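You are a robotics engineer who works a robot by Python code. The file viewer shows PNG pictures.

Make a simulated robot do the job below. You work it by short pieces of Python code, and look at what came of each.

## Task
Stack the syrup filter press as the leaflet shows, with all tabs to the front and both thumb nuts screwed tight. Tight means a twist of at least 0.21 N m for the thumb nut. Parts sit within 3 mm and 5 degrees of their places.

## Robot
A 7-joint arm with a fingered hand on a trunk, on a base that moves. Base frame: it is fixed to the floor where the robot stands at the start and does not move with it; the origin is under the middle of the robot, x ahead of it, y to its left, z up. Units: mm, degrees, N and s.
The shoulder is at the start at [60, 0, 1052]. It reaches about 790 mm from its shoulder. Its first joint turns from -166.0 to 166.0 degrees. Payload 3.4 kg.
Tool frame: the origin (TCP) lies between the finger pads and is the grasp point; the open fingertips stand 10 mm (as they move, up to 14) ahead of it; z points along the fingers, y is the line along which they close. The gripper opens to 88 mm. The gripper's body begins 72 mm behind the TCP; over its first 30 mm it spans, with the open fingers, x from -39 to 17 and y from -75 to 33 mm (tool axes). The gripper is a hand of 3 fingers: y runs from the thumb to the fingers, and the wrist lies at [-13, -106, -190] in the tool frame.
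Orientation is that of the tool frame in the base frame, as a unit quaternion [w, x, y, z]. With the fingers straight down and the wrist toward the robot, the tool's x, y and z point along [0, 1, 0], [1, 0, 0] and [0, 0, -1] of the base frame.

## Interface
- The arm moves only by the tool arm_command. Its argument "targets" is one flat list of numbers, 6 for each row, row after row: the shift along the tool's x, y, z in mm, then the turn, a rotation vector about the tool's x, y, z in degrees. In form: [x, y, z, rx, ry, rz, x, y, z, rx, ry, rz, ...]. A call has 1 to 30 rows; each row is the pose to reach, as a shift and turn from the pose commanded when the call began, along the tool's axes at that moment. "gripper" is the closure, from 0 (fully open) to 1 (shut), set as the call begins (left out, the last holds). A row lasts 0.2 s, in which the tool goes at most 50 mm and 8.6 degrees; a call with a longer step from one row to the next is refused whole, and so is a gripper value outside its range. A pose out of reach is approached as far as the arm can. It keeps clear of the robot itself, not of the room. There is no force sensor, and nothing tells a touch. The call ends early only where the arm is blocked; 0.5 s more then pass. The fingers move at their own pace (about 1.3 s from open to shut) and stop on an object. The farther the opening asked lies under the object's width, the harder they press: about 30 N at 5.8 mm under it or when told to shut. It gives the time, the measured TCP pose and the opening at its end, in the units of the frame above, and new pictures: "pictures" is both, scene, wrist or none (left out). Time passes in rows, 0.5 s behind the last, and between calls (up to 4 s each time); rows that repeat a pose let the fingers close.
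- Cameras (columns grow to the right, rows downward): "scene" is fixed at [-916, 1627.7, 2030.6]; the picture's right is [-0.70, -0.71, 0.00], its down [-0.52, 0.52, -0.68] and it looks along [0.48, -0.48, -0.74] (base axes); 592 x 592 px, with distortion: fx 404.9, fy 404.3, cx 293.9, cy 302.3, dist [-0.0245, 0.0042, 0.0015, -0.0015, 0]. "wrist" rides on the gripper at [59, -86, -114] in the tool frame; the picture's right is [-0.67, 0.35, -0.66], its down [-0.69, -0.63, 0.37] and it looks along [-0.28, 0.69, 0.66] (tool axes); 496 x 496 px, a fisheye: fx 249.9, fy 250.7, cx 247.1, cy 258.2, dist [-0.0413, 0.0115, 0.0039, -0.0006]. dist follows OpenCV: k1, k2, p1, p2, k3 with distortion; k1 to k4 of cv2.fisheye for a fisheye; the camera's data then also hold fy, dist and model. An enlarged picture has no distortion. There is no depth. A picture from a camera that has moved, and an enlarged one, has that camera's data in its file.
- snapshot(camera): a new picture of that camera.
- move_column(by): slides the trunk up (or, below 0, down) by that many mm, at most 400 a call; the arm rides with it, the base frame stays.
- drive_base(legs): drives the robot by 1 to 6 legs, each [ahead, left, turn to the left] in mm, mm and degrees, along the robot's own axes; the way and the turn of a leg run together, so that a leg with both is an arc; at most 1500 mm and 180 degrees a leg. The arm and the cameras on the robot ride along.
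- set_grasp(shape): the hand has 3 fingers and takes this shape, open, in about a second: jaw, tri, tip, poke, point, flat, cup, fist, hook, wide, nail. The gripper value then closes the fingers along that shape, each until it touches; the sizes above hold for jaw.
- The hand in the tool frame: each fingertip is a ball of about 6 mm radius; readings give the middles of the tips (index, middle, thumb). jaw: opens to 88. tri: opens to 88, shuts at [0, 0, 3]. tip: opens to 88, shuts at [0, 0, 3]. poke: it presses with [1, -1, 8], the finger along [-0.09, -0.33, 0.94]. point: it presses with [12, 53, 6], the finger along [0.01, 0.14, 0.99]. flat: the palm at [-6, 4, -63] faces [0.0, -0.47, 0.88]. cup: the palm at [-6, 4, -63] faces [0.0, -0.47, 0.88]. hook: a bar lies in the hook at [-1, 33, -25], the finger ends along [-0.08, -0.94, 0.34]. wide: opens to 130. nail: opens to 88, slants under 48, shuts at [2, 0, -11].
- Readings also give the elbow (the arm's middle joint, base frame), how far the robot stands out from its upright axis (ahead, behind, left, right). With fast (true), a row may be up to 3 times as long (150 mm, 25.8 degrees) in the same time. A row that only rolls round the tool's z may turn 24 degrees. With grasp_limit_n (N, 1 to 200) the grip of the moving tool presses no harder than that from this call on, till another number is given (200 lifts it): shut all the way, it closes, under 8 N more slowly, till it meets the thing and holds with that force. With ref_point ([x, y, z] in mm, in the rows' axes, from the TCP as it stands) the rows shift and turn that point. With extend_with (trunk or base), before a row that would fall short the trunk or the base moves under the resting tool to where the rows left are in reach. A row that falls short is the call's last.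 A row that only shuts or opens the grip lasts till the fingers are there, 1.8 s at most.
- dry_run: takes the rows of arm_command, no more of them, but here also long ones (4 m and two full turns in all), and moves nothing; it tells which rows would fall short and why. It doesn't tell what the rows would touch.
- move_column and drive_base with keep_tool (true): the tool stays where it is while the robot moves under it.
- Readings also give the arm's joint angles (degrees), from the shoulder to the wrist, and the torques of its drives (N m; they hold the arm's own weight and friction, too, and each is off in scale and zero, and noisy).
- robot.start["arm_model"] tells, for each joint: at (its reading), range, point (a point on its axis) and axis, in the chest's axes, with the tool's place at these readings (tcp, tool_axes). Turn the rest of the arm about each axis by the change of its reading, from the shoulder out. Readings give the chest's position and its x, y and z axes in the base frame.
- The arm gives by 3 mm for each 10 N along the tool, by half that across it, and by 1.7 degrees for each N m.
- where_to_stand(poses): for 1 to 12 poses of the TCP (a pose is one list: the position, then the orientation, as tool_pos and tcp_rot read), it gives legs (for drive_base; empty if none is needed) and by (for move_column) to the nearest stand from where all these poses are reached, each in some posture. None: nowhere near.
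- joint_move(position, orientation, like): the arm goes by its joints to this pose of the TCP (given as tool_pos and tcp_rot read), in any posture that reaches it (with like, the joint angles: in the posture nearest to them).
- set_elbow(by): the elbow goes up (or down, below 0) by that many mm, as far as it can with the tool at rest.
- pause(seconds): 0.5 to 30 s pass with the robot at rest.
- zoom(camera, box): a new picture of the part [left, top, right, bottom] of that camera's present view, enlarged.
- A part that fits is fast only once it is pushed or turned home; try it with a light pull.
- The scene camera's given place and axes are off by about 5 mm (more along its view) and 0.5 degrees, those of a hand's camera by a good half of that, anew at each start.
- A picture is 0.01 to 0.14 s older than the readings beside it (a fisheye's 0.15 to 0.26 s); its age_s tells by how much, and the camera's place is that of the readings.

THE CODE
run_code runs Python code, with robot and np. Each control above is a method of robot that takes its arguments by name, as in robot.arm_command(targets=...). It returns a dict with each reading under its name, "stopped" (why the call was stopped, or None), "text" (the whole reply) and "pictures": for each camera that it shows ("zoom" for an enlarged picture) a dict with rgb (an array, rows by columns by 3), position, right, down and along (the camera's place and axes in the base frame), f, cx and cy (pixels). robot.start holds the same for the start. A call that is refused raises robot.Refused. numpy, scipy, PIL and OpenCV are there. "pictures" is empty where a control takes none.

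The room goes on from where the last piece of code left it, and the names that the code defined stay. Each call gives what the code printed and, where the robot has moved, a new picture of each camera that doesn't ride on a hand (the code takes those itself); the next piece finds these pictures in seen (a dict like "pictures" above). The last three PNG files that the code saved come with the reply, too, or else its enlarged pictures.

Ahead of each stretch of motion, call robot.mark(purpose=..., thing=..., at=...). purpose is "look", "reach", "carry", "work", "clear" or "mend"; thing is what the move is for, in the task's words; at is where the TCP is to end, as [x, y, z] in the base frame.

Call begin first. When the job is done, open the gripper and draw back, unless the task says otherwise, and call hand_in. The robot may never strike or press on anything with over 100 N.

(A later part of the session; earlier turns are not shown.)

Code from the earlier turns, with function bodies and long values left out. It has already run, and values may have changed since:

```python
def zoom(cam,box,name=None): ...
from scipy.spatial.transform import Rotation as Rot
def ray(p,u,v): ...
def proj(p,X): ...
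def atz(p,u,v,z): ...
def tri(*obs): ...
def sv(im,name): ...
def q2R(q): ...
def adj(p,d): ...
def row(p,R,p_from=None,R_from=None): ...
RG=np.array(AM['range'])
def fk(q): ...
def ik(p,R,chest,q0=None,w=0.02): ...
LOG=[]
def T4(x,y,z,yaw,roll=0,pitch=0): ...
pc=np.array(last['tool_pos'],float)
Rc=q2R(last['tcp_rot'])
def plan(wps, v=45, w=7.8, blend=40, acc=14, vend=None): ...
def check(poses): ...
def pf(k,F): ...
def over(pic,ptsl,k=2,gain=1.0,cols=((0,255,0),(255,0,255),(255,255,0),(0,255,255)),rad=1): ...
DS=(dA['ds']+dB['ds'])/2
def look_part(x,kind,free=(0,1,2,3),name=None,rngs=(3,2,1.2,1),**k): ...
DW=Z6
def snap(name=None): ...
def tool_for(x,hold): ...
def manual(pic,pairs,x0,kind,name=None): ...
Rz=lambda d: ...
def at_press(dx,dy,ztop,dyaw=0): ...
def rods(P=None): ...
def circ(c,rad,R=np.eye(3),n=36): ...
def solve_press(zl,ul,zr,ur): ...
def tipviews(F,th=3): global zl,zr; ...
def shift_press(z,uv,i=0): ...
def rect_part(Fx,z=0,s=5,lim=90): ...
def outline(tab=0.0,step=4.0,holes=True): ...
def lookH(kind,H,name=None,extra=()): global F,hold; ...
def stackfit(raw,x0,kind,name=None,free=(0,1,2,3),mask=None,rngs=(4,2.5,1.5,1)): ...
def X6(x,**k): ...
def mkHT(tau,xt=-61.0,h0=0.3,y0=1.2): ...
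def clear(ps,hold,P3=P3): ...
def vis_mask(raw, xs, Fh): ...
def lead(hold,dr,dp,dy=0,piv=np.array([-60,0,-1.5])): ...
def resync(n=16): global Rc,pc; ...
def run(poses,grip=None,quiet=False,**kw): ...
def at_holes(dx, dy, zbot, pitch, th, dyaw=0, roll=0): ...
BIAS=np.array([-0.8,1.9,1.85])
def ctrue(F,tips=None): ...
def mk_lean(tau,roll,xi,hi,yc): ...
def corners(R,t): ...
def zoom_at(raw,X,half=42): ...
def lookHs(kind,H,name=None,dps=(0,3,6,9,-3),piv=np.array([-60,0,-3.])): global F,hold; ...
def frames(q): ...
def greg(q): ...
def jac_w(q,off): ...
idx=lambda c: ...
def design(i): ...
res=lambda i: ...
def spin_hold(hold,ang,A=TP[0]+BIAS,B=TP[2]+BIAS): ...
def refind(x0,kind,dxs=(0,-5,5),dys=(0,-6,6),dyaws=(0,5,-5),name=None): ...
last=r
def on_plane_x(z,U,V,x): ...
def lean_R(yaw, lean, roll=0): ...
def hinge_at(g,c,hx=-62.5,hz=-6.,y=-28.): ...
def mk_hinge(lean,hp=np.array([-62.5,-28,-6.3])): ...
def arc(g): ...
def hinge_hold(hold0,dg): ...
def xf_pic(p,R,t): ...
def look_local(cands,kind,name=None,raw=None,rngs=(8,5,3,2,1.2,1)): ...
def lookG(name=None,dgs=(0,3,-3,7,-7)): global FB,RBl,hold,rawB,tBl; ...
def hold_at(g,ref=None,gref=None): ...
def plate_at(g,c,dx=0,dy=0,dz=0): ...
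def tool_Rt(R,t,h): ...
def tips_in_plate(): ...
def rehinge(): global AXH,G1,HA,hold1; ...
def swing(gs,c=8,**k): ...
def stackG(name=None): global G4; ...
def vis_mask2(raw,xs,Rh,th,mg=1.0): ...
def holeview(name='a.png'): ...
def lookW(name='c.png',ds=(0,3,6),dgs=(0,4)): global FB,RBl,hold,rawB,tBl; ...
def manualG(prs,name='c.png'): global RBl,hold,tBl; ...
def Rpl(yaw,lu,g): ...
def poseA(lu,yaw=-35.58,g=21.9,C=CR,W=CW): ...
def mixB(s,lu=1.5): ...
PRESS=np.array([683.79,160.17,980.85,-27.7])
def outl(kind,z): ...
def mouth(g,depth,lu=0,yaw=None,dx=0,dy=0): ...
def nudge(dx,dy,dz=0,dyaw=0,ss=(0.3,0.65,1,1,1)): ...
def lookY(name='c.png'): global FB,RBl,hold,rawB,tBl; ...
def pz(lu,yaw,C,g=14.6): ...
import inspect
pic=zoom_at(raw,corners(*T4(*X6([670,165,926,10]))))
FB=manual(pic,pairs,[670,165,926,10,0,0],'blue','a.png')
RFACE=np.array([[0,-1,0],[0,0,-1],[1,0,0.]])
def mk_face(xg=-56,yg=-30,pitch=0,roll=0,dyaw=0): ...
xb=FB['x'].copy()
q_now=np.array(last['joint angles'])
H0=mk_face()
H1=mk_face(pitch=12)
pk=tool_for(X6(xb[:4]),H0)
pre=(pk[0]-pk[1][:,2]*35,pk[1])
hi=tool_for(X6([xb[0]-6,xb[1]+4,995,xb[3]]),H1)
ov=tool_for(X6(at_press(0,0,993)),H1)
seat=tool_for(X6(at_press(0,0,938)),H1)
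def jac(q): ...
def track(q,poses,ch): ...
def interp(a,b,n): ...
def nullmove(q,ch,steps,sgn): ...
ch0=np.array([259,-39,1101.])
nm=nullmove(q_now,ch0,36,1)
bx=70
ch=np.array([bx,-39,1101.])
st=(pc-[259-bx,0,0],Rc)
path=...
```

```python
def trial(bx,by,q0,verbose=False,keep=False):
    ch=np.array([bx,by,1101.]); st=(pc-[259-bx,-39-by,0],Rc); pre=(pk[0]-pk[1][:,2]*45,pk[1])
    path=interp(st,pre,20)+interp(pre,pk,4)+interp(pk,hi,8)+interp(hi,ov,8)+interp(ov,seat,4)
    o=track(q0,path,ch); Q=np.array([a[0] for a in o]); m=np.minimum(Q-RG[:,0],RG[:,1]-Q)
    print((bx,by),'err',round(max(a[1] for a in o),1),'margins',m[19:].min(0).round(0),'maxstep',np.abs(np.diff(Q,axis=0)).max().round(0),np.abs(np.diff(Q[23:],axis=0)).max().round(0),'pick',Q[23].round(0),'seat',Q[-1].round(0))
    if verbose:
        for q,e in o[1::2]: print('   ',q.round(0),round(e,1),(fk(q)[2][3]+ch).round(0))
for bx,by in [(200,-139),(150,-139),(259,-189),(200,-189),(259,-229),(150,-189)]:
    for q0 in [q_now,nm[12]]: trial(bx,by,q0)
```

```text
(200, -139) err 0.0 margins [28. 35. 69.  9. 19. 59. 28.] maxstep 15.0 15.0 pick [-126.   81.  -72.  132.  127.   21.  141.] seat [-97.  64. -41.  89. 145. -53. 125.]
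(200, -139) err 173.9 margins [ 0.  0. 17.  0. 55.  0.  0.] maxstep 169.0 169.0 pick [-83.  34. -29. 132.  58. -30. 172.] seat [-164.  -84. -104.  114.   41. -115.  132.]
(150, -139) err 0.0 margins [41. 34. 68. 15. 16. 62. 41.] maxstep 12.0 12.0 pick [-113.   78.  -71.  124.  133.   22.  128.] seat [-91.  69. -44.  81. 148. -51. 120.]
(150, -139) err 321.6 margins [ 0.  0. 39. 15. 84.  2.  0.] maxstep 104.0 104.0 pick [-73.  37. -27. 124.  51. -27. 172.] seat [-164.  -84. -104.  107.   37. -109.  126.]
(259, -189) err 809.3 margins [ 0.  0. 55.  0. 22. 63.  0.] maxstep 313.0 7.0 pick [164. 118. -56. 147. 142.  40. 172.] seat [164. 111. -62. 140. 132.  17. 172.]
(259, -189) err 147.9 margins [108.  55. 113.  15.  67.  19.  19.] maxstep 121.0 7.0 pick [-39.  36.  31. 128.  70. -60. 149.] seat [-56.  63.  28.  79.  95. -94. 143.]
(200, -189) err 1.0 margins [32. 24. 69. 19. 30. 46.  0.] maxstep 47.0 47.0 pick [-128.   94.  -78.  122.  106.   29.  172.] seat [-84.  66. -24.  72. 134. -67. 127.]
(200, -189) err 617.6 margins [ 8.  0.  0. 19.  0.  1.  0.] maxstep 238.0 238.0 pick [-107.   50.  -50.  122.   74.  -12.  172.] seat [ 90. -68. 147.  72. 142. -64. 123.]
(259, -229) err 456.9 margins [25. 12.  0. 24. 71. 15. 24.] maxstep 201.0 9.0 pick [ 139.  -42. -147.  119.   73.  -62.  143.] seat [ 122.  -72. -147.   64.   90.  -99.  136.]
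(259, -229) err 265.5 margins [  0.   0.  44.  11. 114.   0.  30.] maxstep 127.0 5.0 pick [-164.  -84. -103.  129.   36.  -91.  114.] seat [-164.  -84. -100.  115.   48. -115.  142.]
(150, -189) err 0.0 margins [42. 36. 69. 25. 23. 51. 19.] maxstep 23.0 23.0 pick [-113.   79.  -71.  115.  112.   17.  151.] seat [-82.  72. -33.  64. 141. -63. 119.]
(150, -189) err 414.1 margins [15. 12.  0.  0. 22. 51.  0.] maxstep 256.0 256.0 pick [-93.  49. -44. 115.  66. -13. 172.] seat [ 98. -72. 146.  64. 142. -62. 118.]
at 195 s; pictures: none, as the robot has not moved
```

```python
for bx,by in [(140,-125),(120,-110),(130,-139)]: trial(bx,by,q_now)
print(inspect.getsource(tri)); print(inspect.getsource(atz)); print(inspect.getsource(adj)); print(DS,DW)
zs=zoom('scene',[256,112,318,174])
sa=adj(zs,DS); wa=adj(pic,DW)
for nm_,us,uw in [('front-left top',(138,519),(197,440))]:
    print(nm_,tri([(sa,us),(wa,uw)]) if False else '')
for nm_,us in [('FL top',(138,519)),('FL bottom',(139,537)),('FR top',(455,472)),('FR bottom',(455,490)),('BL top',(88,421))]:
    for z in (860,872): 
        X=atz(sa,us,z); print(nm_,z,(Rz(PRESS[3]).T@(X-PRESS[:3])).round(1))
for z in (860,872):
    X=atz(wa,(197,440),z); print('wrist FL',z,(Rz(PRESS[3]).T@(X-PRESS[:3])).round(1))
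    X=atz(wa,(327,22),z); print('wrist BR',z,(Rz(PRESS[3]).T@(X-PRESS[:3])).round(1))
```

```text
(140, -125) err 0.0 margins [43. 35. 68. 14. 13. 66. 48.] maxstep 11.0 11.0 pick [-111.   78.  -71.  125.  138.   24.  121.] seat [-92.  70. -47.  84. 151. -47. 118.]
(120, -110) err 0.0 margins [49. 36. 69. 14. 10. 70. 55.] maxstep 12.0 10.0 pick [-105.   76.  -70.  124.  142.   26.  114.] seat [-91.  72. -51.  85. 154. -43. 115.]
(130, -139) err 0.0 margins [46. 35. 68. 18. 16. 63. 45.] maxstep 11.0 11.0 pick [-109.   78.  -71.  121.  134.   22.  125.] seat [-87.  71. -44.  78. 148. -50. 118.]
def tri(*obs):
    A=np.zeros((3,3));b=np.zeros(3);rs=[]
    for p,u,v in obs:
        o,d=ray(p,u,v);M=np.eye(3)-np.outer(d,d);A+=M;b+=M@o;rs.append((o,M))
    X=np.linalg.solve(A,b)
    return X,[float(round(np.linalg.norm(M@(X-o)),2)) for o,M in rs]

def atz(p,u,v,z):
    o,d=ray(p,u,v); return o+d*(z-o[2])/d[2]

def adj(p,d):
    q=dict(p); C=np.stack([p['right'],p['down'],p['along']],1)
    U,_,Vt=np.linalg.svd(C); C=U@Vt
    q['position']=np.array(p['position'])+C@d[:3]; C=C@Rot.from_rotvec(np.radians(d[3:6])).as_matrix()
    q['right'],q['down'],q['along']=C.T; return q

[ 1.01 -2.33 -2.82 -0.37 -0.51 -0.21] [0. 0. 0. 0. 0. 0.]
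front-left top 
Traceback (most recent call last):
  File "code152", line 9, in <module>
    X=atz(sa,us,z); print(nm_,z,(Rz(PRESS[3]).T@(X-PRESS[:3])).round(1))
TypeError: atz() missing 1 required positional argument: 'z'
at 195 s; pictures: 845_zoom.png
```

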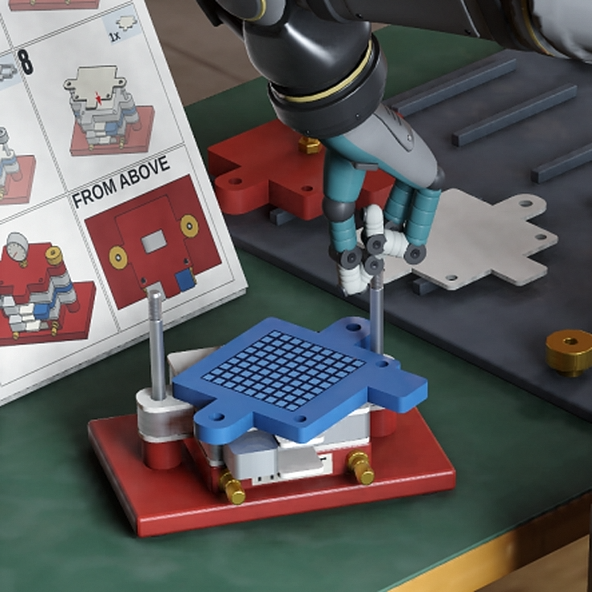

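```python
def pf_(X): return (Rz(PRESS[3]).T@(X-PRESS[:3])+[0,0,PRESS[2]]).round(1)
X,e=tri((sa,138,519),(wa,197,440)); print('FL top',pf_(X),e)
X,e=tri((sa,154,294),(wa,58,326)); print('left tip',pf_(X),e)
X,e=tri((sa,215,417),(wa,279,341)); print('left hole',pf_(X),e)
X,e=tri((sa,366,478),(wa,420,223)); print('right barb end',pf_(X),e)
X,e=tri((sa,88,421),(wa,-20,245)); print('BL rough',pf_(X),e)
for nm_,us in [('FL top',(138,519)),('FL bottom',(139,537)),('FR top',(455,472)),('FR bottom',(455,490)),('BL top',(88,421))]:
    for z in (860,872): print(nm_,z,pf_(atz(sa,*us,z)))
```

```text
FL top [-58.7  97.4 875.5] [0.12, 0.12]
left tip [  2.3  67.5 981.4] [0.19, 0.19]
left hole [-49.8  45.8 927.7] [0.15, 0.15]
right barb end [-70.5 -40.3 886.1] [0.3, 0.3]
BL rough [ 68.2  92.7 871.2] [4.86, 4.86]
FL top 860 [-31.2  91.3 860. ]
FL top 872 [-52.4  96.1 872. ]
FL bottom 860 [-51.8  95.9 860. ]
FL bottom 872 [-72.7 100.6 872. ]
FR top 860 [ -33.  -108.5  860. ]
FR top 872 [ -54.1 -101.7  872. ]
FR bottom 860 [ -53.8 -102.   860. ]
FR bottom 872 [-74.7 -95.2 872. ]
BL top 860 [ 93.7  92.  860. ]
BL top 872 [ 71.3  96.7 872. ]
at 195 s; pictures: none, as the robot has not moved
```

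```python
robot.mark(purpose='mend',thing='blue plate',at=[float(v) for v in pc+[-119,-92,0]])
r=robot.drive_base(legs=[[-119,-92,0]]); print(r['text'])
d=np.array(r['tool_pos'])-np.array(last['tool_pos']); dR=q2R(r['tcp_rot'])@q2R(last['tcp_rot']).T
pc=pc+d; Rc=dR@Rc; last=r; LOG.append(r); resync()
pre1=(pk[0]-pk[1][:,2]*75+[0,0,22],pk[1])
ps=plan([pre1]); print(len(ps),check(ps))
```

```text
clock: 196.7
tool_pos: [488.6, 68.4, 1007.9]
tcp_rot: [-0.103, 0.973, -0.196, 0.071]
grip_width: 0.0
shape: tip
fingertips: [[3.4, -6.7, -0.4], [-7.2, -2.3, -48.8], [-4.8, 5.1, -1.1]]
joint angles: [-105.3, 55.4, -88.3, 104.6, 33.2, 87.3, 121.3]
joint torques: [-0.04, -6.37, -3.34, -2.98, -0.31, 0.1, -0.02]
elbow: [175.9, 85.4, 1248.7]
trunk travel left (down, up): [-574.0, 16.0]
robot x, y, heading: [140.3, -131.3, -0.3]
stands out: [437.0, 271.0, 318.0, 253.0]
chest position: [138.7, -130.5, 1101.2]
chest axes: [[1.0, -0.0014, 0.0006], [0.0014, 1.0, -0.0012], [-0.0006, 0.0012, 1.0]]
resync 16 [-0.22  0.08 -0.68 -0.17 -0.02  0.03] rms 0.2612834221740425 tips [3.2, -7.0, -1.0, -7.0, -1.9, -49.1, -4.9, 5.2, -1.0]
would fall short: row 10, 11, 12, 13, 14, 15 (row 10: the arm would meet the robot's body; short by 9.0 mm and 9.0 degrees; another posture of the arm reaches the last pose; with extend_with the robot looks for a place from which the rows are in reach)
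fingertips at the last pose, as now bent (base frame): [[543.0, 102.0, 950.0], [494.0, 104.0, 945.0], [542.0, 110.0, 938.0]]
15 False
at 197 s; pictures: scene
```

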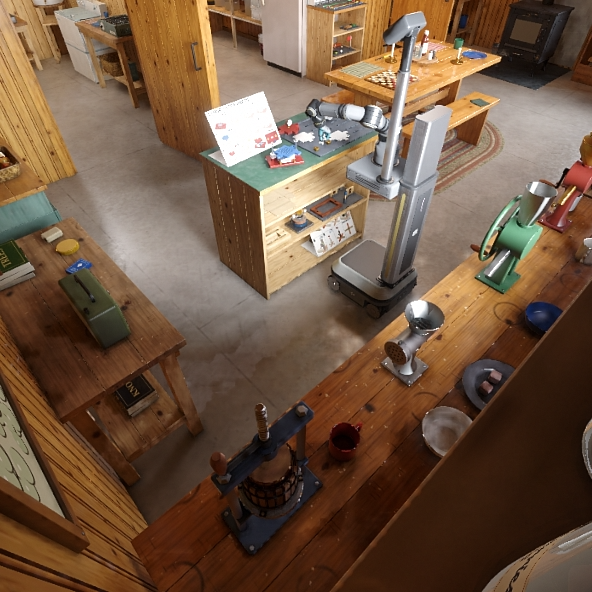

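```python
zoom('scene',[250,0,470,220],'s.png')
def dry(poses):
    idx=np.unique(np.linspace(0,len(poses)-1,min(30,len(poses))).round().astype(int))
    return robot.dry_run(targets=[float(x) for i in idx for x in row(*poses[i])])['text'].split('\n')[0]
for d,h in [(45,0),(45,20),(30,0),(20,0)]:
    print(d,h,dry(plan([(pk[0]-pk[1][:,2]*d+[0,0,h],pk[1]),pk])))
ch=np.array(last['chest position'])
o=track(np.array(last['joint angles']),plan([pre1]),ch)
for q,e in o: print(q.round(0),(fk(q)[2][3]+ch).round(0))
```

```text
45 0 every row is in reach
45 20 every row is in reach
30 0 every row is in reach
20 0 every row is in reach
[-106.   55.  -89.  106.   34.   86.  122.] [ 173.   85. 1249.]
[-108.   55.  -90.  108.   37.   83.  124.] [ 166.   83. 1250.]
[-110.   55.  -92.  112.   40.   78.  127.] [ 157.   81. 1251.]
[-113.   56.  -93.  116.   45.   73.  129.] [ 146.   79. 1250.]
[-116.   56.  -94.  121.   50.   68.  132.] [ 135.   77. 1249.]
[-119.   57.  -95.  125.   55.   62.  134.] [ 124.   75. 1247.]
[-122.   58.  -95.  128.   60.   56.  136.] [ 114.   73. 1244.]
[-124.   58.  -94.  132.   67.   49.  138.] [ 105.   71. 1241.]
[-126.   59.  -92.  135.   74.   42.  139.] [  97.   69. 1238.]
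[-127.   59.  -88.  137.   82.   35.  139.] [  92.   68. 1236.]
[-128.   59.  -84.  139.   93.   28.  137.] [  89.   68. 1233.]
[-128.   61.  -80.  139.  108.   22.  132.] [  85.   72. 1223.]
[-128.   66.  -77.  139.  121.   20.  129.] [  76.   79. 1199.]
[-129.   71.  -75.  139.  128.   20.  130.] [  69.   83. 1179.]
[-129.   73.  -74.  138.  131.   20.  131.] [  66.   85. 1170.]
at 197 s; pictures: scene, s.png
```

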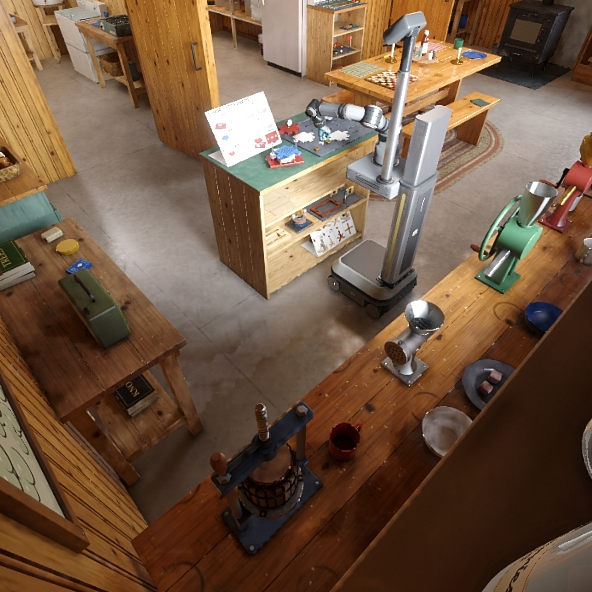

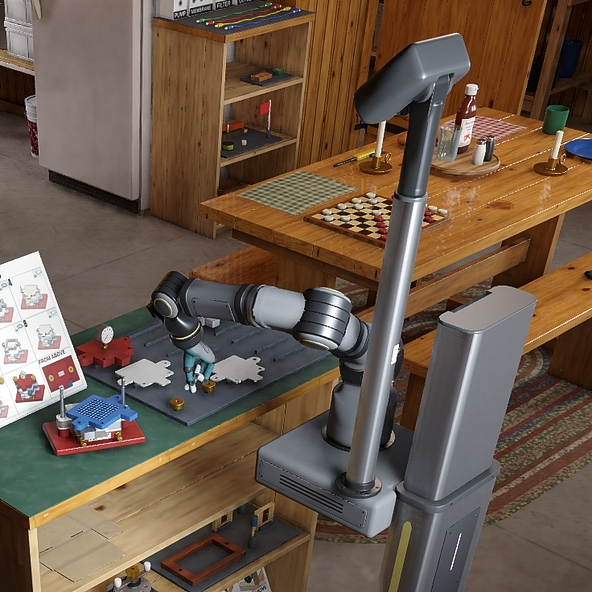

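```python
for pitch in (5,12,20,28):
    H1=mk_face(pitch=pitch)
    hi0=tool_for(X6([xb[0]-6,xb[1]+4,930,xb[3]]),H1)
    hi=tool_for(X6([xb[0]-6,xb[1]+4,997,xb[3]]),H1)
    ov=tool_for(X6(at_press(0,0,993)),H1); seat=tool_for(X6(at_press(0,0,930)),H1)
    out=(seat[0]-seat[1][:,2]*40,seat[1])
    pre=(pk[0]-pk[1][:,2]*45+[0,0,12],pk[1])
    path=interp((pc,Rc),pre,8)+interp(pre,pk,2)+interp(pk,hi0,2)+interp(hi0,hi,4)+interp(hi,ov,6)+interp(ov,seat,4)+[out]
    print(pitch,dry(path))
    o=track(np.array(last['joint angles']),interp((pc,Rc),pre,20)+path[8:],ch)
    for q,e in o[19::4]: print('   ',q.round(0),(fk(q)[2][3]+ch).round(0))
```

```text
5 every row is in reach
    [-121.   75.  -72.  133.  135.   21.  125.] [  96.  103. 1161.]
    [-115.   85.  -72.  125.  144.   23.  124.] [ 118.  118. 1112.]
    [-117.   70.  -79.  128.  129.   19.  123.] [ 119.  105. 1184.]
    [-91.  46. -43. 103. 130. -36. 118.] [ 218.   74. 1265.]
    [-83.  57. -36.  85. 141. -50. 116.] [ 247.   99. 1220.]
12 every row is in reach
    [-121.   75.  -72.  133.  135.   21.  125.] [  96.  103. 1161.]
    [-119.   96.  -71.  125.  156.   21.  125.] [ 101.  110. 1063.]
    [-120.   83.  -79.  129.  144.   21.  122.] [ 100.  111. 1127.]
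    [-101.   58.  -55.  103.  138.  -32.  119.] [ 181.  101. 1223.]
    [-91.  66. -46.  84. 148. -49. 117.] [ 221.  117. 1186.]
20 every row is in reach
    [-121.   75.  -72.  133.  135.   21.  125.] [  96.  103. 1161.]
    [-125.  109.  -70.  123.  164.   17.  131.] [  89.   86. 1004.]
    [-122.   93.  -76.  129.  164.   19.  113.] [  90.  107. 1081.]
    [-111.   78.  -68.  102.  164.  -27.  108.] [ 138.  121. 1141.]
    [-99.  81. -60.  82. 164. -48. 112.] [ 188.  130. 1125.]
28 every row is in reach
    [-121.   75.  -72.  133.  135.   21.  125.] [  96.  103. 1161.]
    [-128.  118.  -68.  120.  164.   10.  140.] [ 86.  65. 968.]
    [-126.  111.  -76.  127.  164.   16.  130.] [  83.   82. 1001.]
    [-112.   88.  -70.  100.  164.  -29.  115.] [ 130.  122. 1098.]
    [-100.   89.  -64.   79.  164.  -51.  116.] [ 184.  131. 1090.]
at 197 s; pictures: scene
```

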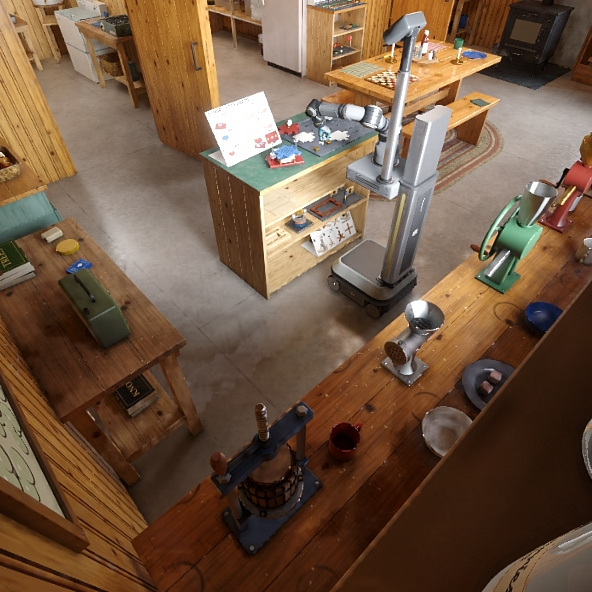

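```python
pre=(pk[0]-pk[1][:,2]*48+[0,0,16],pk[1])
robot.mark(purpose='mend',thing='blue plate',at=[float(v) for v in pre[0]])
r=robot.set_grasp(shape='jaw'); last=r
ps=plan([pre]); ps+=ps[-1:]
print(dry(ps))
r=run(ps,grip=1-26/88,grasp_limit_n=30)
print(r['text'])
raw=snap('w.png'); zoom('scene',[262,112,342,192],'s.png')
```

```text
every row is in reach
t 201.7 pos [569.3, 110.0, 937.0] yaw -85.24 z-axis [0.9862, 0.1654, -0.0003] grip 26.6 stop None
   tips [[4.9, 19.3, 3.0], [-9.8, 19.2, 3.6], [0.6, -19.8, 2.7]] q [-83.4, 30.4, -33.0, 133.5, 53.0, -27.8, 172.6] tq [0.2, -6.1, -0.94, -3.14, -0.17, -0.55, -0.07]
   meas-cmd [-0.67  0.52  0.32] [-0.23 -0.02  0.01] rows 16
clock: 201.7
tool_pos: [569.3, 110.0, 937.0]
tcp_rot: [-0.539, 0.541, -0.456, 0.458]
grip_width: 26.6
shape: jaw
fingertips: [[4.9, 19.3, 3.0], [-9.8, 19.2, 3.6], [0.6, -19.8, 2.7]]
joint angles: [-83.4, 30.4, -33.0, 133.5, 53.0, -27.8, 172.6]
joint torques: [0.2, -6.1, -0.94, -3.14, -0.17, -0.55, -0.07]
elbow: [235.6, 22.1, 1313.2]
joints allow a turn about the tool's z of: [0.0, -170.0]
trunk travel left (down, up): [-574.0, 16.0]
robot x, y, heading: [140.4, -131.2, -0.3]
stands out: [443.0, 271.0, 269.0, 253.0]
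chest position: [138.8, -130.6, 1101.7]
chest axes: [[1.0, -0.0015, 0.0006], [0.0015, 1.0, -0.0011], [-0.0006, 0.0011, 1.0]]
at 202 s; pictures: scene, w.png, s.png
```

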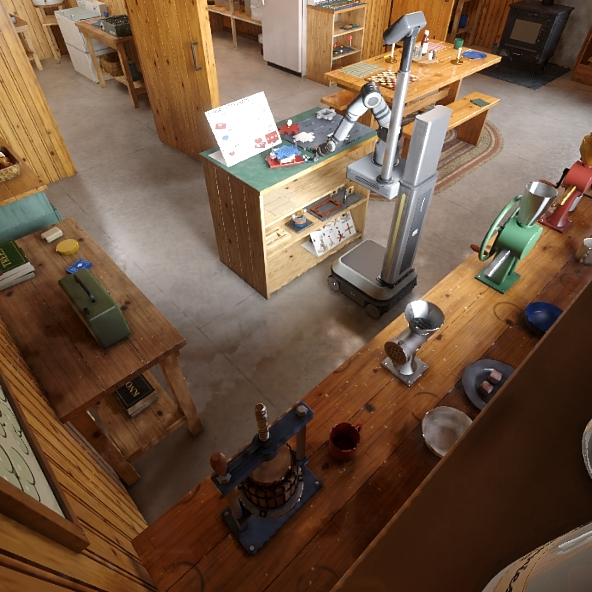

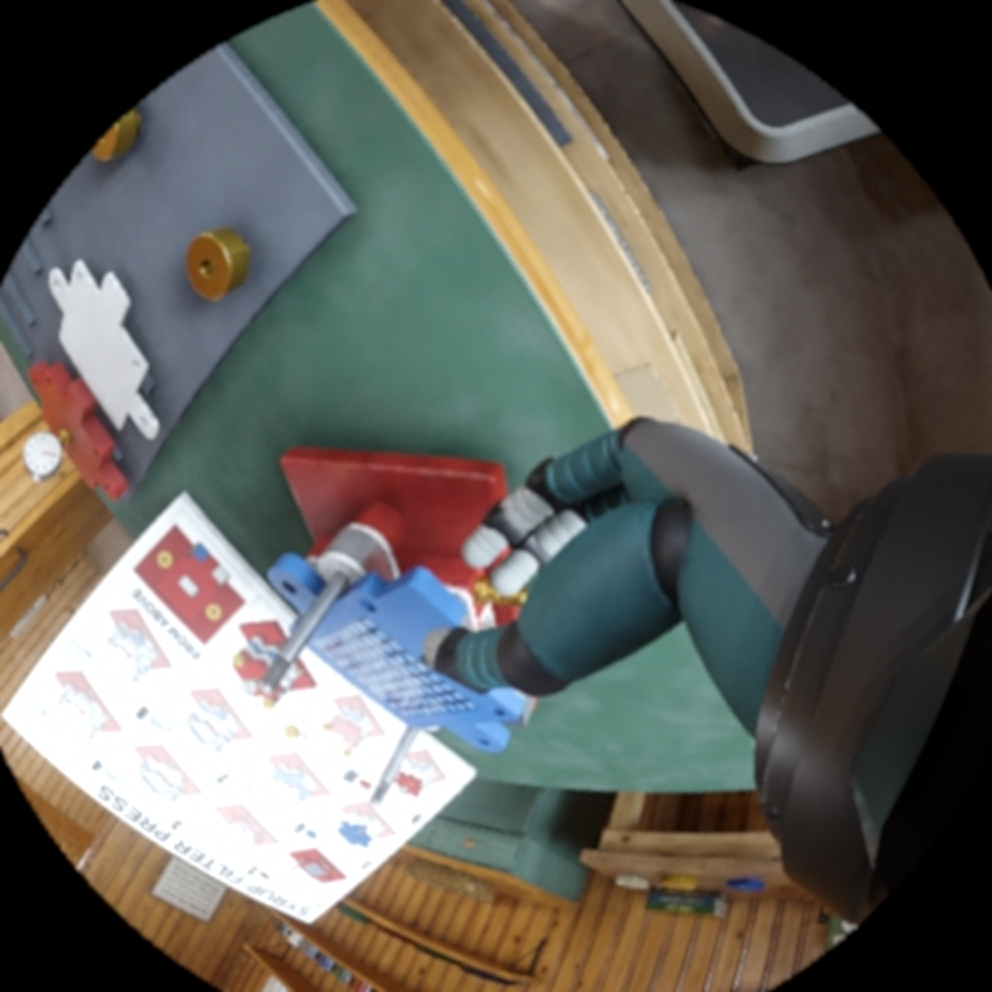

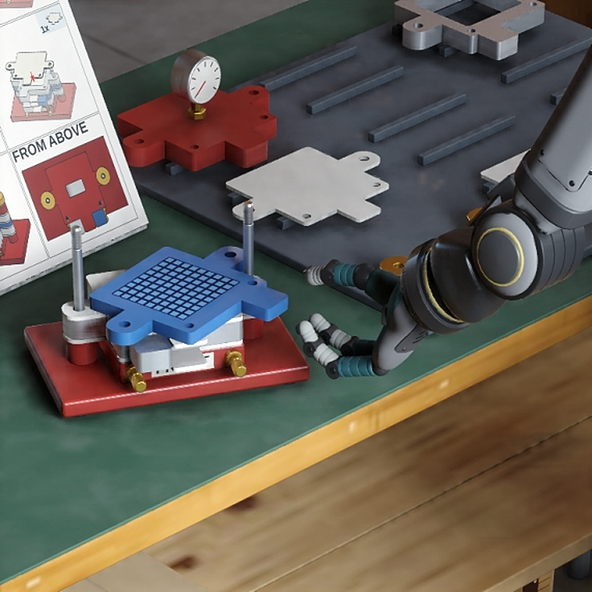

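```python
zs=zoom('scene',[296,146,326,176],'s.png'); sa=adj(zs,DS)
def onplane(p,u,v,P0,n):
    o,d=ray(p,u,v); return o+d*((P0-o)@n)/(d@n)
pts=[]
T=np.array(last['fingertips']); uv=proj(sa,pc+(Rc@T.T).T); print(uv)
G=[np.array([-10,y,z]) for y in (20,30,40,50,60) for z in (0,-20,-40,-60,-80)]
sv(over(zs,[uv,proj(sa,pc+(Rc@np.array(G).T).T)],k=2,rad=3),'a.png')
FB2=refind(xb[:4],'blue',dxs=(0,-3,3),dys=(0,-3,3),dyaws=(0,),name='b.png')
q=np.array(last['joint angles']); ch=np.array(last['chest position'])
for sg in (1,-1):
    for qq in nullmove(q,ch,40,sg)[3::4]: print(sg,qq.round(0),(fk(qq)[2][3]+ch).round(0))
```

```text
[[196.67 211.73]
 [172.32 226.93]
 [192.18 115.83]]
blue [672.64 158.4  926.18   9.39   0.2   -0.06] n 109 rms 0.18 bias 0.12
1 [-71.  27. -20. 133.  55. -33. 166.] [ 260.    5. 1319.]
1 [-58.  26.  -7. 133.  56. -37. 160.] [ 281.  -11. 1321.]
1 [-44.  26.   7. 133.  56. -41. 156.] [ 300.  -28. 1321.]
1 [-31.  27.  20. 133.  56. -46. 152.] [ 321.  -45. 1319.]
1 [-18.  30.  33. 133.  55. -51. 147.] [ 343.  -65. 1312.]
1 [ -6.  36.  46. 133.  54. -57. 142.] [ 369.  -89. 1298.]
1 [  5.  44.  56. 133.  51. -64. 135.] [ 397. -119. 1275.]
1 [ 13.  55.  65. 133.  47. -72. 128.] [ 423. -150. 1238.]
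1 [ 19.  68.  71. 133.  42. -81. 119.] [ 442. -178. 1190.]
1 [ 23.  81.  76. 133.  35. -88. 109.] [ 451. -200. 1135.]
-1 [-82.  30. -32. 133.  53. -28. 172.] [ 238.   21. 1313.]
-1 [-82.  30. -32. 133.  53. -28. 172.] [ 238.   21. 1313.]
-1 [-82.  30. -32. 133.  53. -28. 172.] [ 238.   21. 1313.]
-1 [-82.  30. -32. 133.  53. -28. 172.] [ 238.   21. 1313.]
-1 [-82.  30. -32. 133.  53. -28. 172.] [ 238.   21. 1313.]
-1 [-82.  30. -32. 133.  53. -28. 172.] [ 238.   21. 1313.]
-1 [-82.  30. -32. 133.  53. -28. 172.] [ 238.   21. 1313.]
-1 [-82.  30. -32. 133.  53. -28. 172.] [ 238.   21. 1313.]
-1 [-82.  30. -32. 133.  53. -28. 172.] [ 238.   21. 1313.]
-1 [-82.  30. -32. 133.  53. -28. 172.] [ 238.   21. 1313.]
at 202 s; pictures: s.png, a.png, b.png
```

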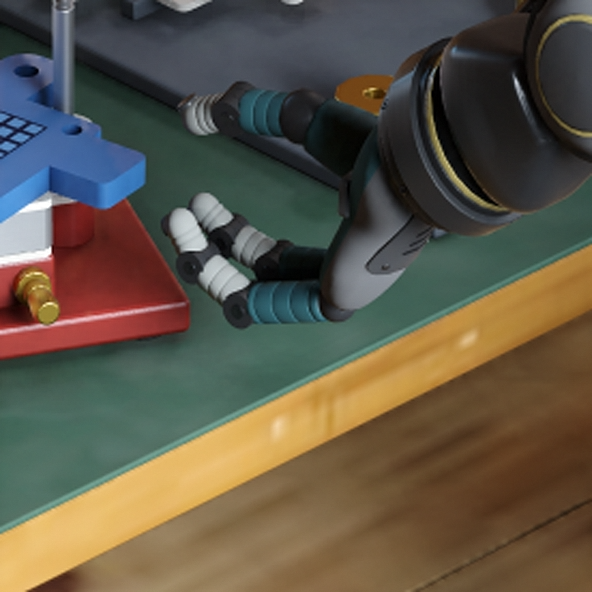

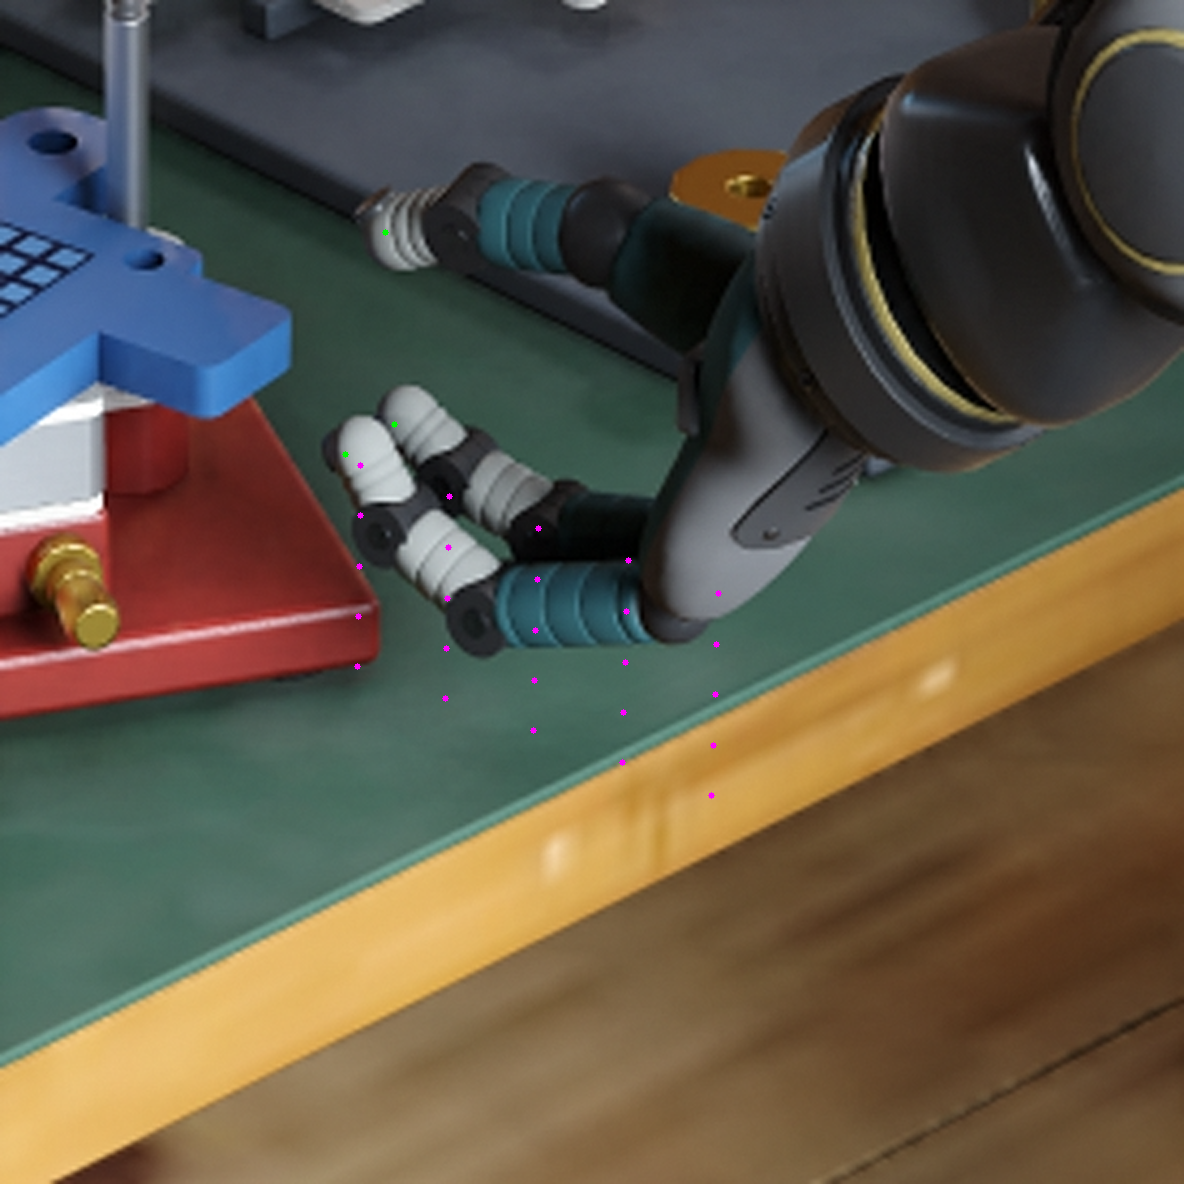

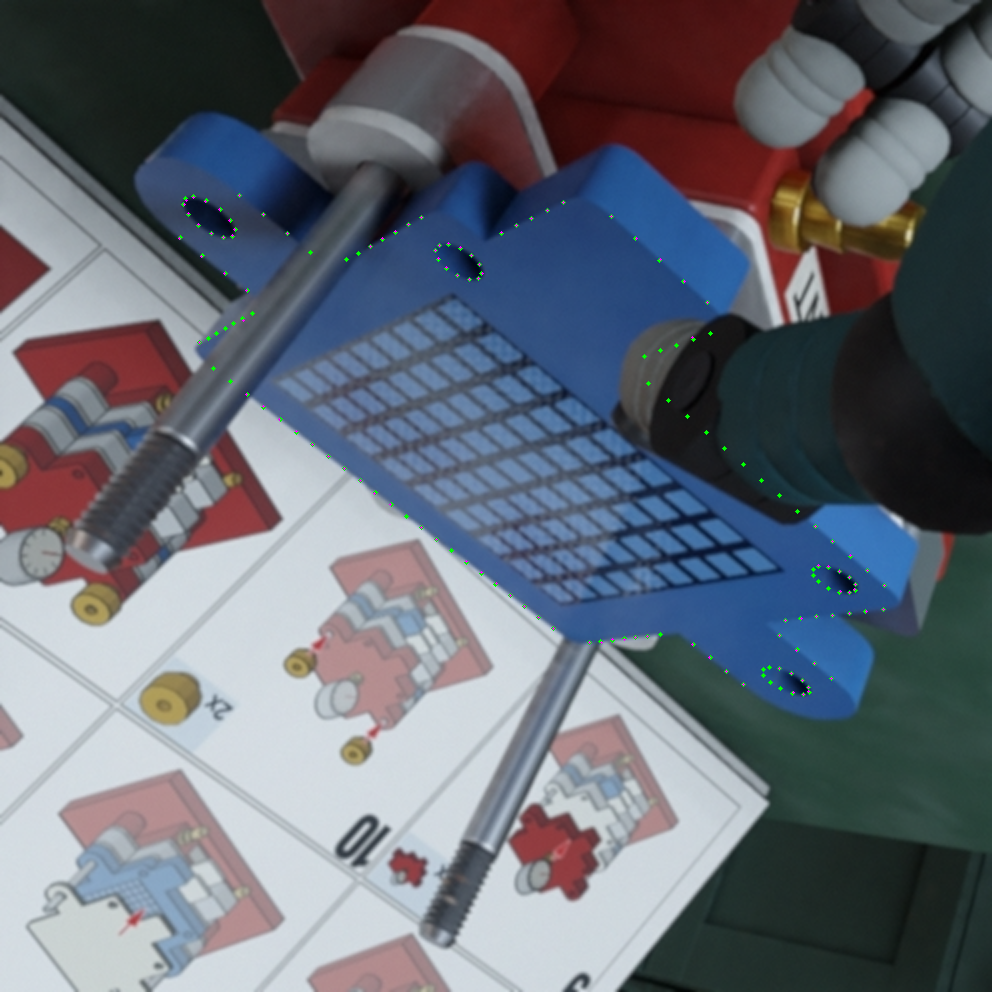

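```python
xb2=X6(FB2['x'][:4]); Rb,tb=T4(*xb2)
def truehold(h): return (h[0]+BIAS,h[1])
Hg=truehold(mk_face(xg=-56,yg=-30,pitch=-5)); pk=tool_for(xb2,Hg); pk=(pk[0]+[0,0,1.5],pk[1]); print(pk[0])
for pitch in (3,10,18):
    H1=mk_face(pitch=pitch)
    hi0=tool_for(X6([xb2[0]-6,xb2[1]+4,945,xb2[3]]),H1)
    hi=tool_for(X6([xb2[0]-6,xb2[1]+4,997,xb2[3]]),H1)
    ov=tool_for(X6(at_press(0,0,993)),H1); seat=tool_for(X6(at_press(0,0,930)),H1)
    out=(seat[0]-seat[1][:,2]*40,seat[1])
    path=interp((pc,Rc),pk,4)+interp(pk,hi0,4)+interp(hi0,hi,4)+interp(hi,ov,12)+interp(ov,seat,4)+[out]
    print(pitch,dry(path))
    q=np.array(last['joint angles'])
    for i,(p,R) in enumerate(path):
        q,e=ik(p,R,ch,q,w=0.1)
        if i%3==0: print('   ',q.round(0),round(e,1),(fk(q)[2][3]+ch).round(0))
```

```text
[617.82 118.11 925.  ]
3 every row is in reach
    [-66.  28. -17. 131.  56. -31. 163.] 0.0 [ 271.    3. 1316.]
    [-41.  31.   3. 123.  61. -30. 147.] 0.0 [ 320.  -23. 1309.]
    [-28.  33.  19. 124.  54. -44. 148.] 0.0 [ 343.  -42. 1303.]
    [-17.  31.  32. 126.  56. -48. 141.] 0.0 [ 345.  -69. 1311.]
    [-13.  28.  38. 124.  65. -49. 134.] 0.0 [ 338.  -77. 1318.]
    [-17.  35.  40. 116.  75. -60. 131.] 0.0 [ 357.  -60. 1300.]
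    [-22.  42.  41. 106.  81. -70. 130.] 0.0 [ 370.  -39. 1279.]
    [-28.  48.  39.  94.  88. -78. 129.] 0.0 [ 376.  -15. 1258.]
    [-33.  53.  34.  85.  92. -81. 130.] 0.0 [ 377.    9. 1236.]
    [-37.  59.  29.  83.  90. -78. 134.] 0.0 [ 380.   25. 1211.]
10 every row is in reach
    [-66.  28. -17. 131.  56. -31. 163.] 0.0 [ 271.    3. 1316.]
    [-41.  31.   3. 123.  61. -30. 147.] 0.0 [ 320.  -23. 1309.]
    [-24.  37.  24. 125.  48. -53. 151.] 0.0 [ 360.  -45. 1291.]
    [ -8.  40.  42. 127.  46. -62. 143.] 0.0 [ 381.  -84. 1286.]
    [ -1.  40.  52. 125.  52. -66. 135.] 0.0 [ 384. -100. 1286.]
    [ -6.  48.  54. 117.  59. -77. 132.] 0.0 [ 402.  -81. 1261.]
    [-14.  53.  52. 106.  66. -84. 132.] 0.0 [ 406.  -52. 1243.]
    [-24.  55.  46.  94.  75. -88. 132.] 0.0 [ 397.  -17. 1232.]
    [-33.  58.  36.  85.  83. -87. 133.] 0.0 [ 385.   14. 1218.]
    [-38.  63.  29.  82.  84. -83. 137.] 0.0 [ 382.   33. 1195.]
18 every row is in reach
    [-66.  28. -17. 131.  56. -31. 163.] 0.0 [ 271.    3. 1316.]
    [-41.  31.   3. 123.  61. -30. 147.] 0.0 [ 320.  -23. 1309.]
    [-20.  43.  28. 125.  41. -64. 153.] 0.0 [ 380.  -47. 1273.]
    [ -3.  50.  47. 126.  34. -77. 142.] 0.0 [ 413.  -95. 1250.]
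    [  3.  53.  57. 126.  38. -81. 135.] 0.0 [ 420. -114. 1244.]
    [ -5.  57.  57. 117.  46. -89. 134.] 0.0 [ 426.  -84. 1226.]
    [-16.  57.  51. 106.  57. -92. 135.] 0.0 [ 415.  -43. 1224.]
    [-28.  57.  41.  94.  70. -92. 136.] 0.0 [ 395.   -2. 1221.]
    [-39.  60.  29.  83.  81. -90. 137.] 0.0 [ 376.   33. 1207.]
    [-44.  65.  22.  79.  83. -86. 141.] 0.0 [ 369.   53. 1181.]
at 202 s; pictures: scene
```

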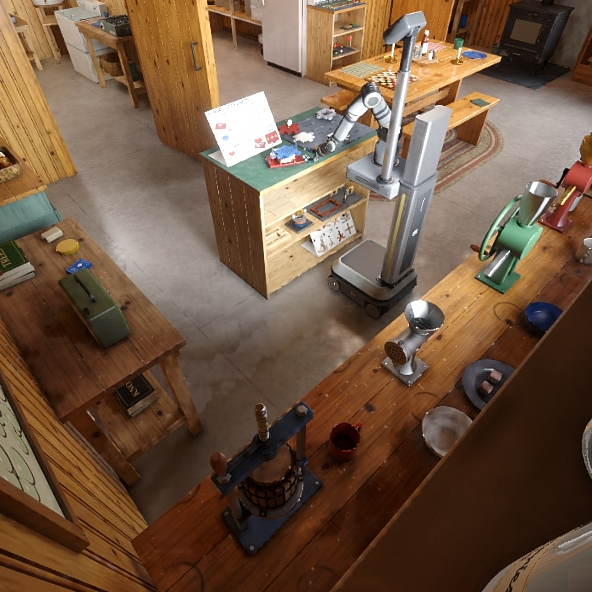

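```python
robot.mark(purpose='mend',thing='blue plate',at=[float(v) for v in pk[0]])
ps=plan([(pk[0]-Rb[:,0]*32,pk[1]),(pk[0],pk[1],12)],blend=6); ps+=ps[-1:]*2
print(dry(ps)); r=run(ps,grip=1-21/88)
FB=look_part(xb2,'blue',free=range(6),name='b.png'); pf('blue',FB); ctrue(FB)
zoom('scene',[280,138,316,174],'s.png')
```

```text
every row is in reach
t 203.3 pos [616.6, 117.6, 924.2] yaw -166.76 z-axis [0.9826, 0.1637, -0.0877] grip 20.5 stop None
   tips [[4.9, 15.2, 2.8], [-9.2, 16.3, 3.3], [-0.4, -17.0, 3.8]] q [-68.4, 33.7, -25.8, 122.6, 55.1, -19.6, 162.7] tq [0.19, -7.22, -0.92, -3.65, -0.2, -0.49, -0.05]
   meas-cmd [-1.22 -0.51 -0.8 ] [-0.33 -0.02  0.1 ] rows 7
blue [671.24 157.3  925.56  10.91   0.37   2.05] n 33 rms 0.24 bias 0.12
   true tips [[-56.2, -32.7, -19.8], [-55.3, -18.6, -21.0], [-53.4, -27.3, 12.3]]
at 203 s; pictures: scene, b.png, s.png
```

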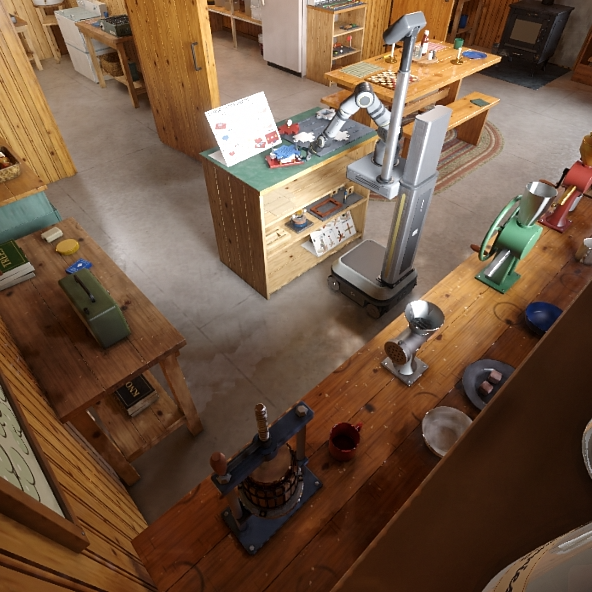

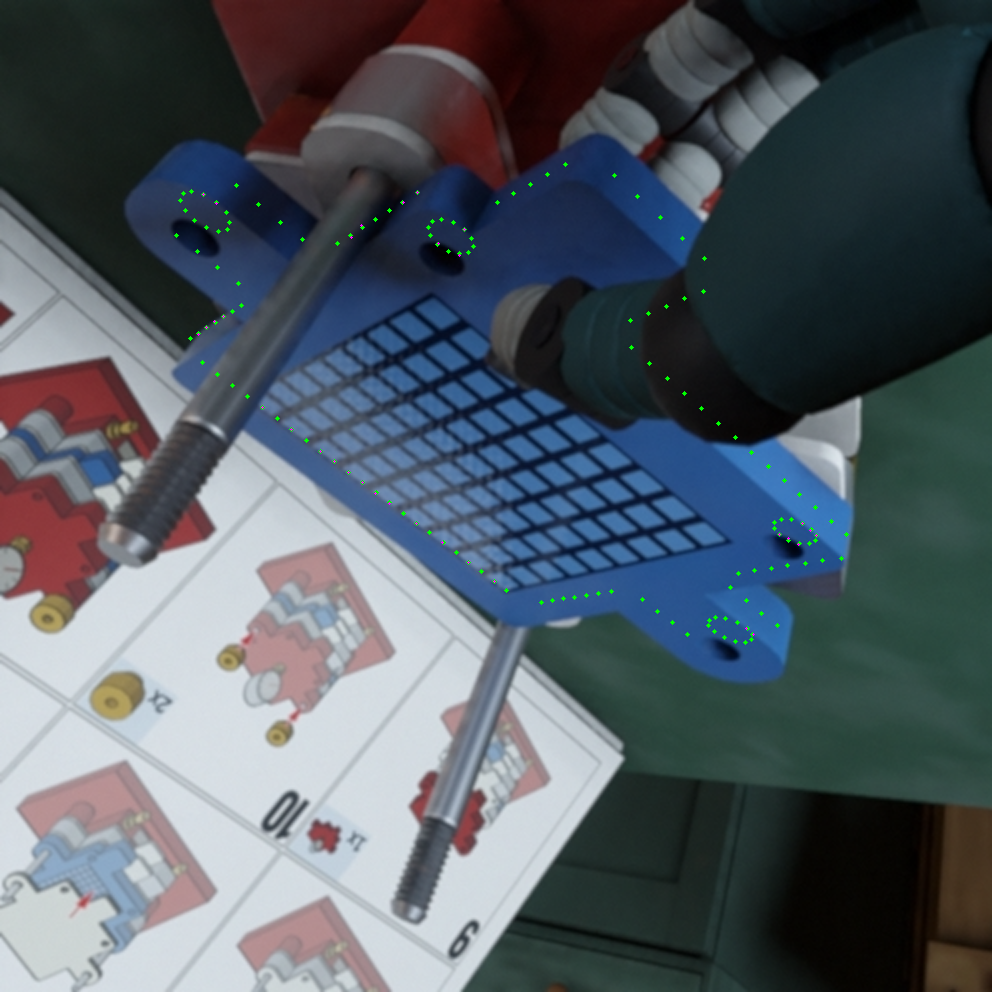

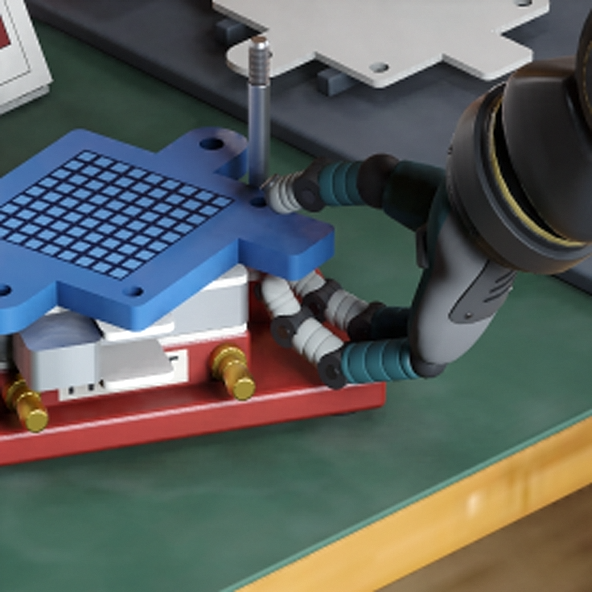

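```python
pairs=[((0,-68,0),(195,237)),((0,68,0),(725,650)),((-41,-41,0),(442,258)),((-41,41,0),(790,546)),((49,49,0),(510,626)),((49,-49,0),(174,375))]
raw=FB['raw']; FB=manual(FB['pic'],pairs,xb2,'blue','a.png'); FB['raw']=raw; pf('blue',FB); ctrue(FB)
FB3=refind(FB['x'],'blue',dxs=(0,),dys=(0,),dyaws=(0,),name='b.png'); ctrue(FB3)
```

```text
blue [675.81 160.51 927.74  10.96   0.49  -0.09] n 99 rms 0.19 bias 0.12
   true tips [[-62.0, -35.0, -19.8], [-61.2, -20.9, -21.0], [-58.0, -29.5, 12.2]]
blue [675.73 160.46 927.72  10.96   0.48  -0.05] n 96 rms 0.17 bias 0.12
   true tips [[-61.9, -34.9, -19.8], [-61.1, -20.8, -21.1], [-57.9, -29.5, 12.1]]
at 203 s; pictures: a.png, b.png
```

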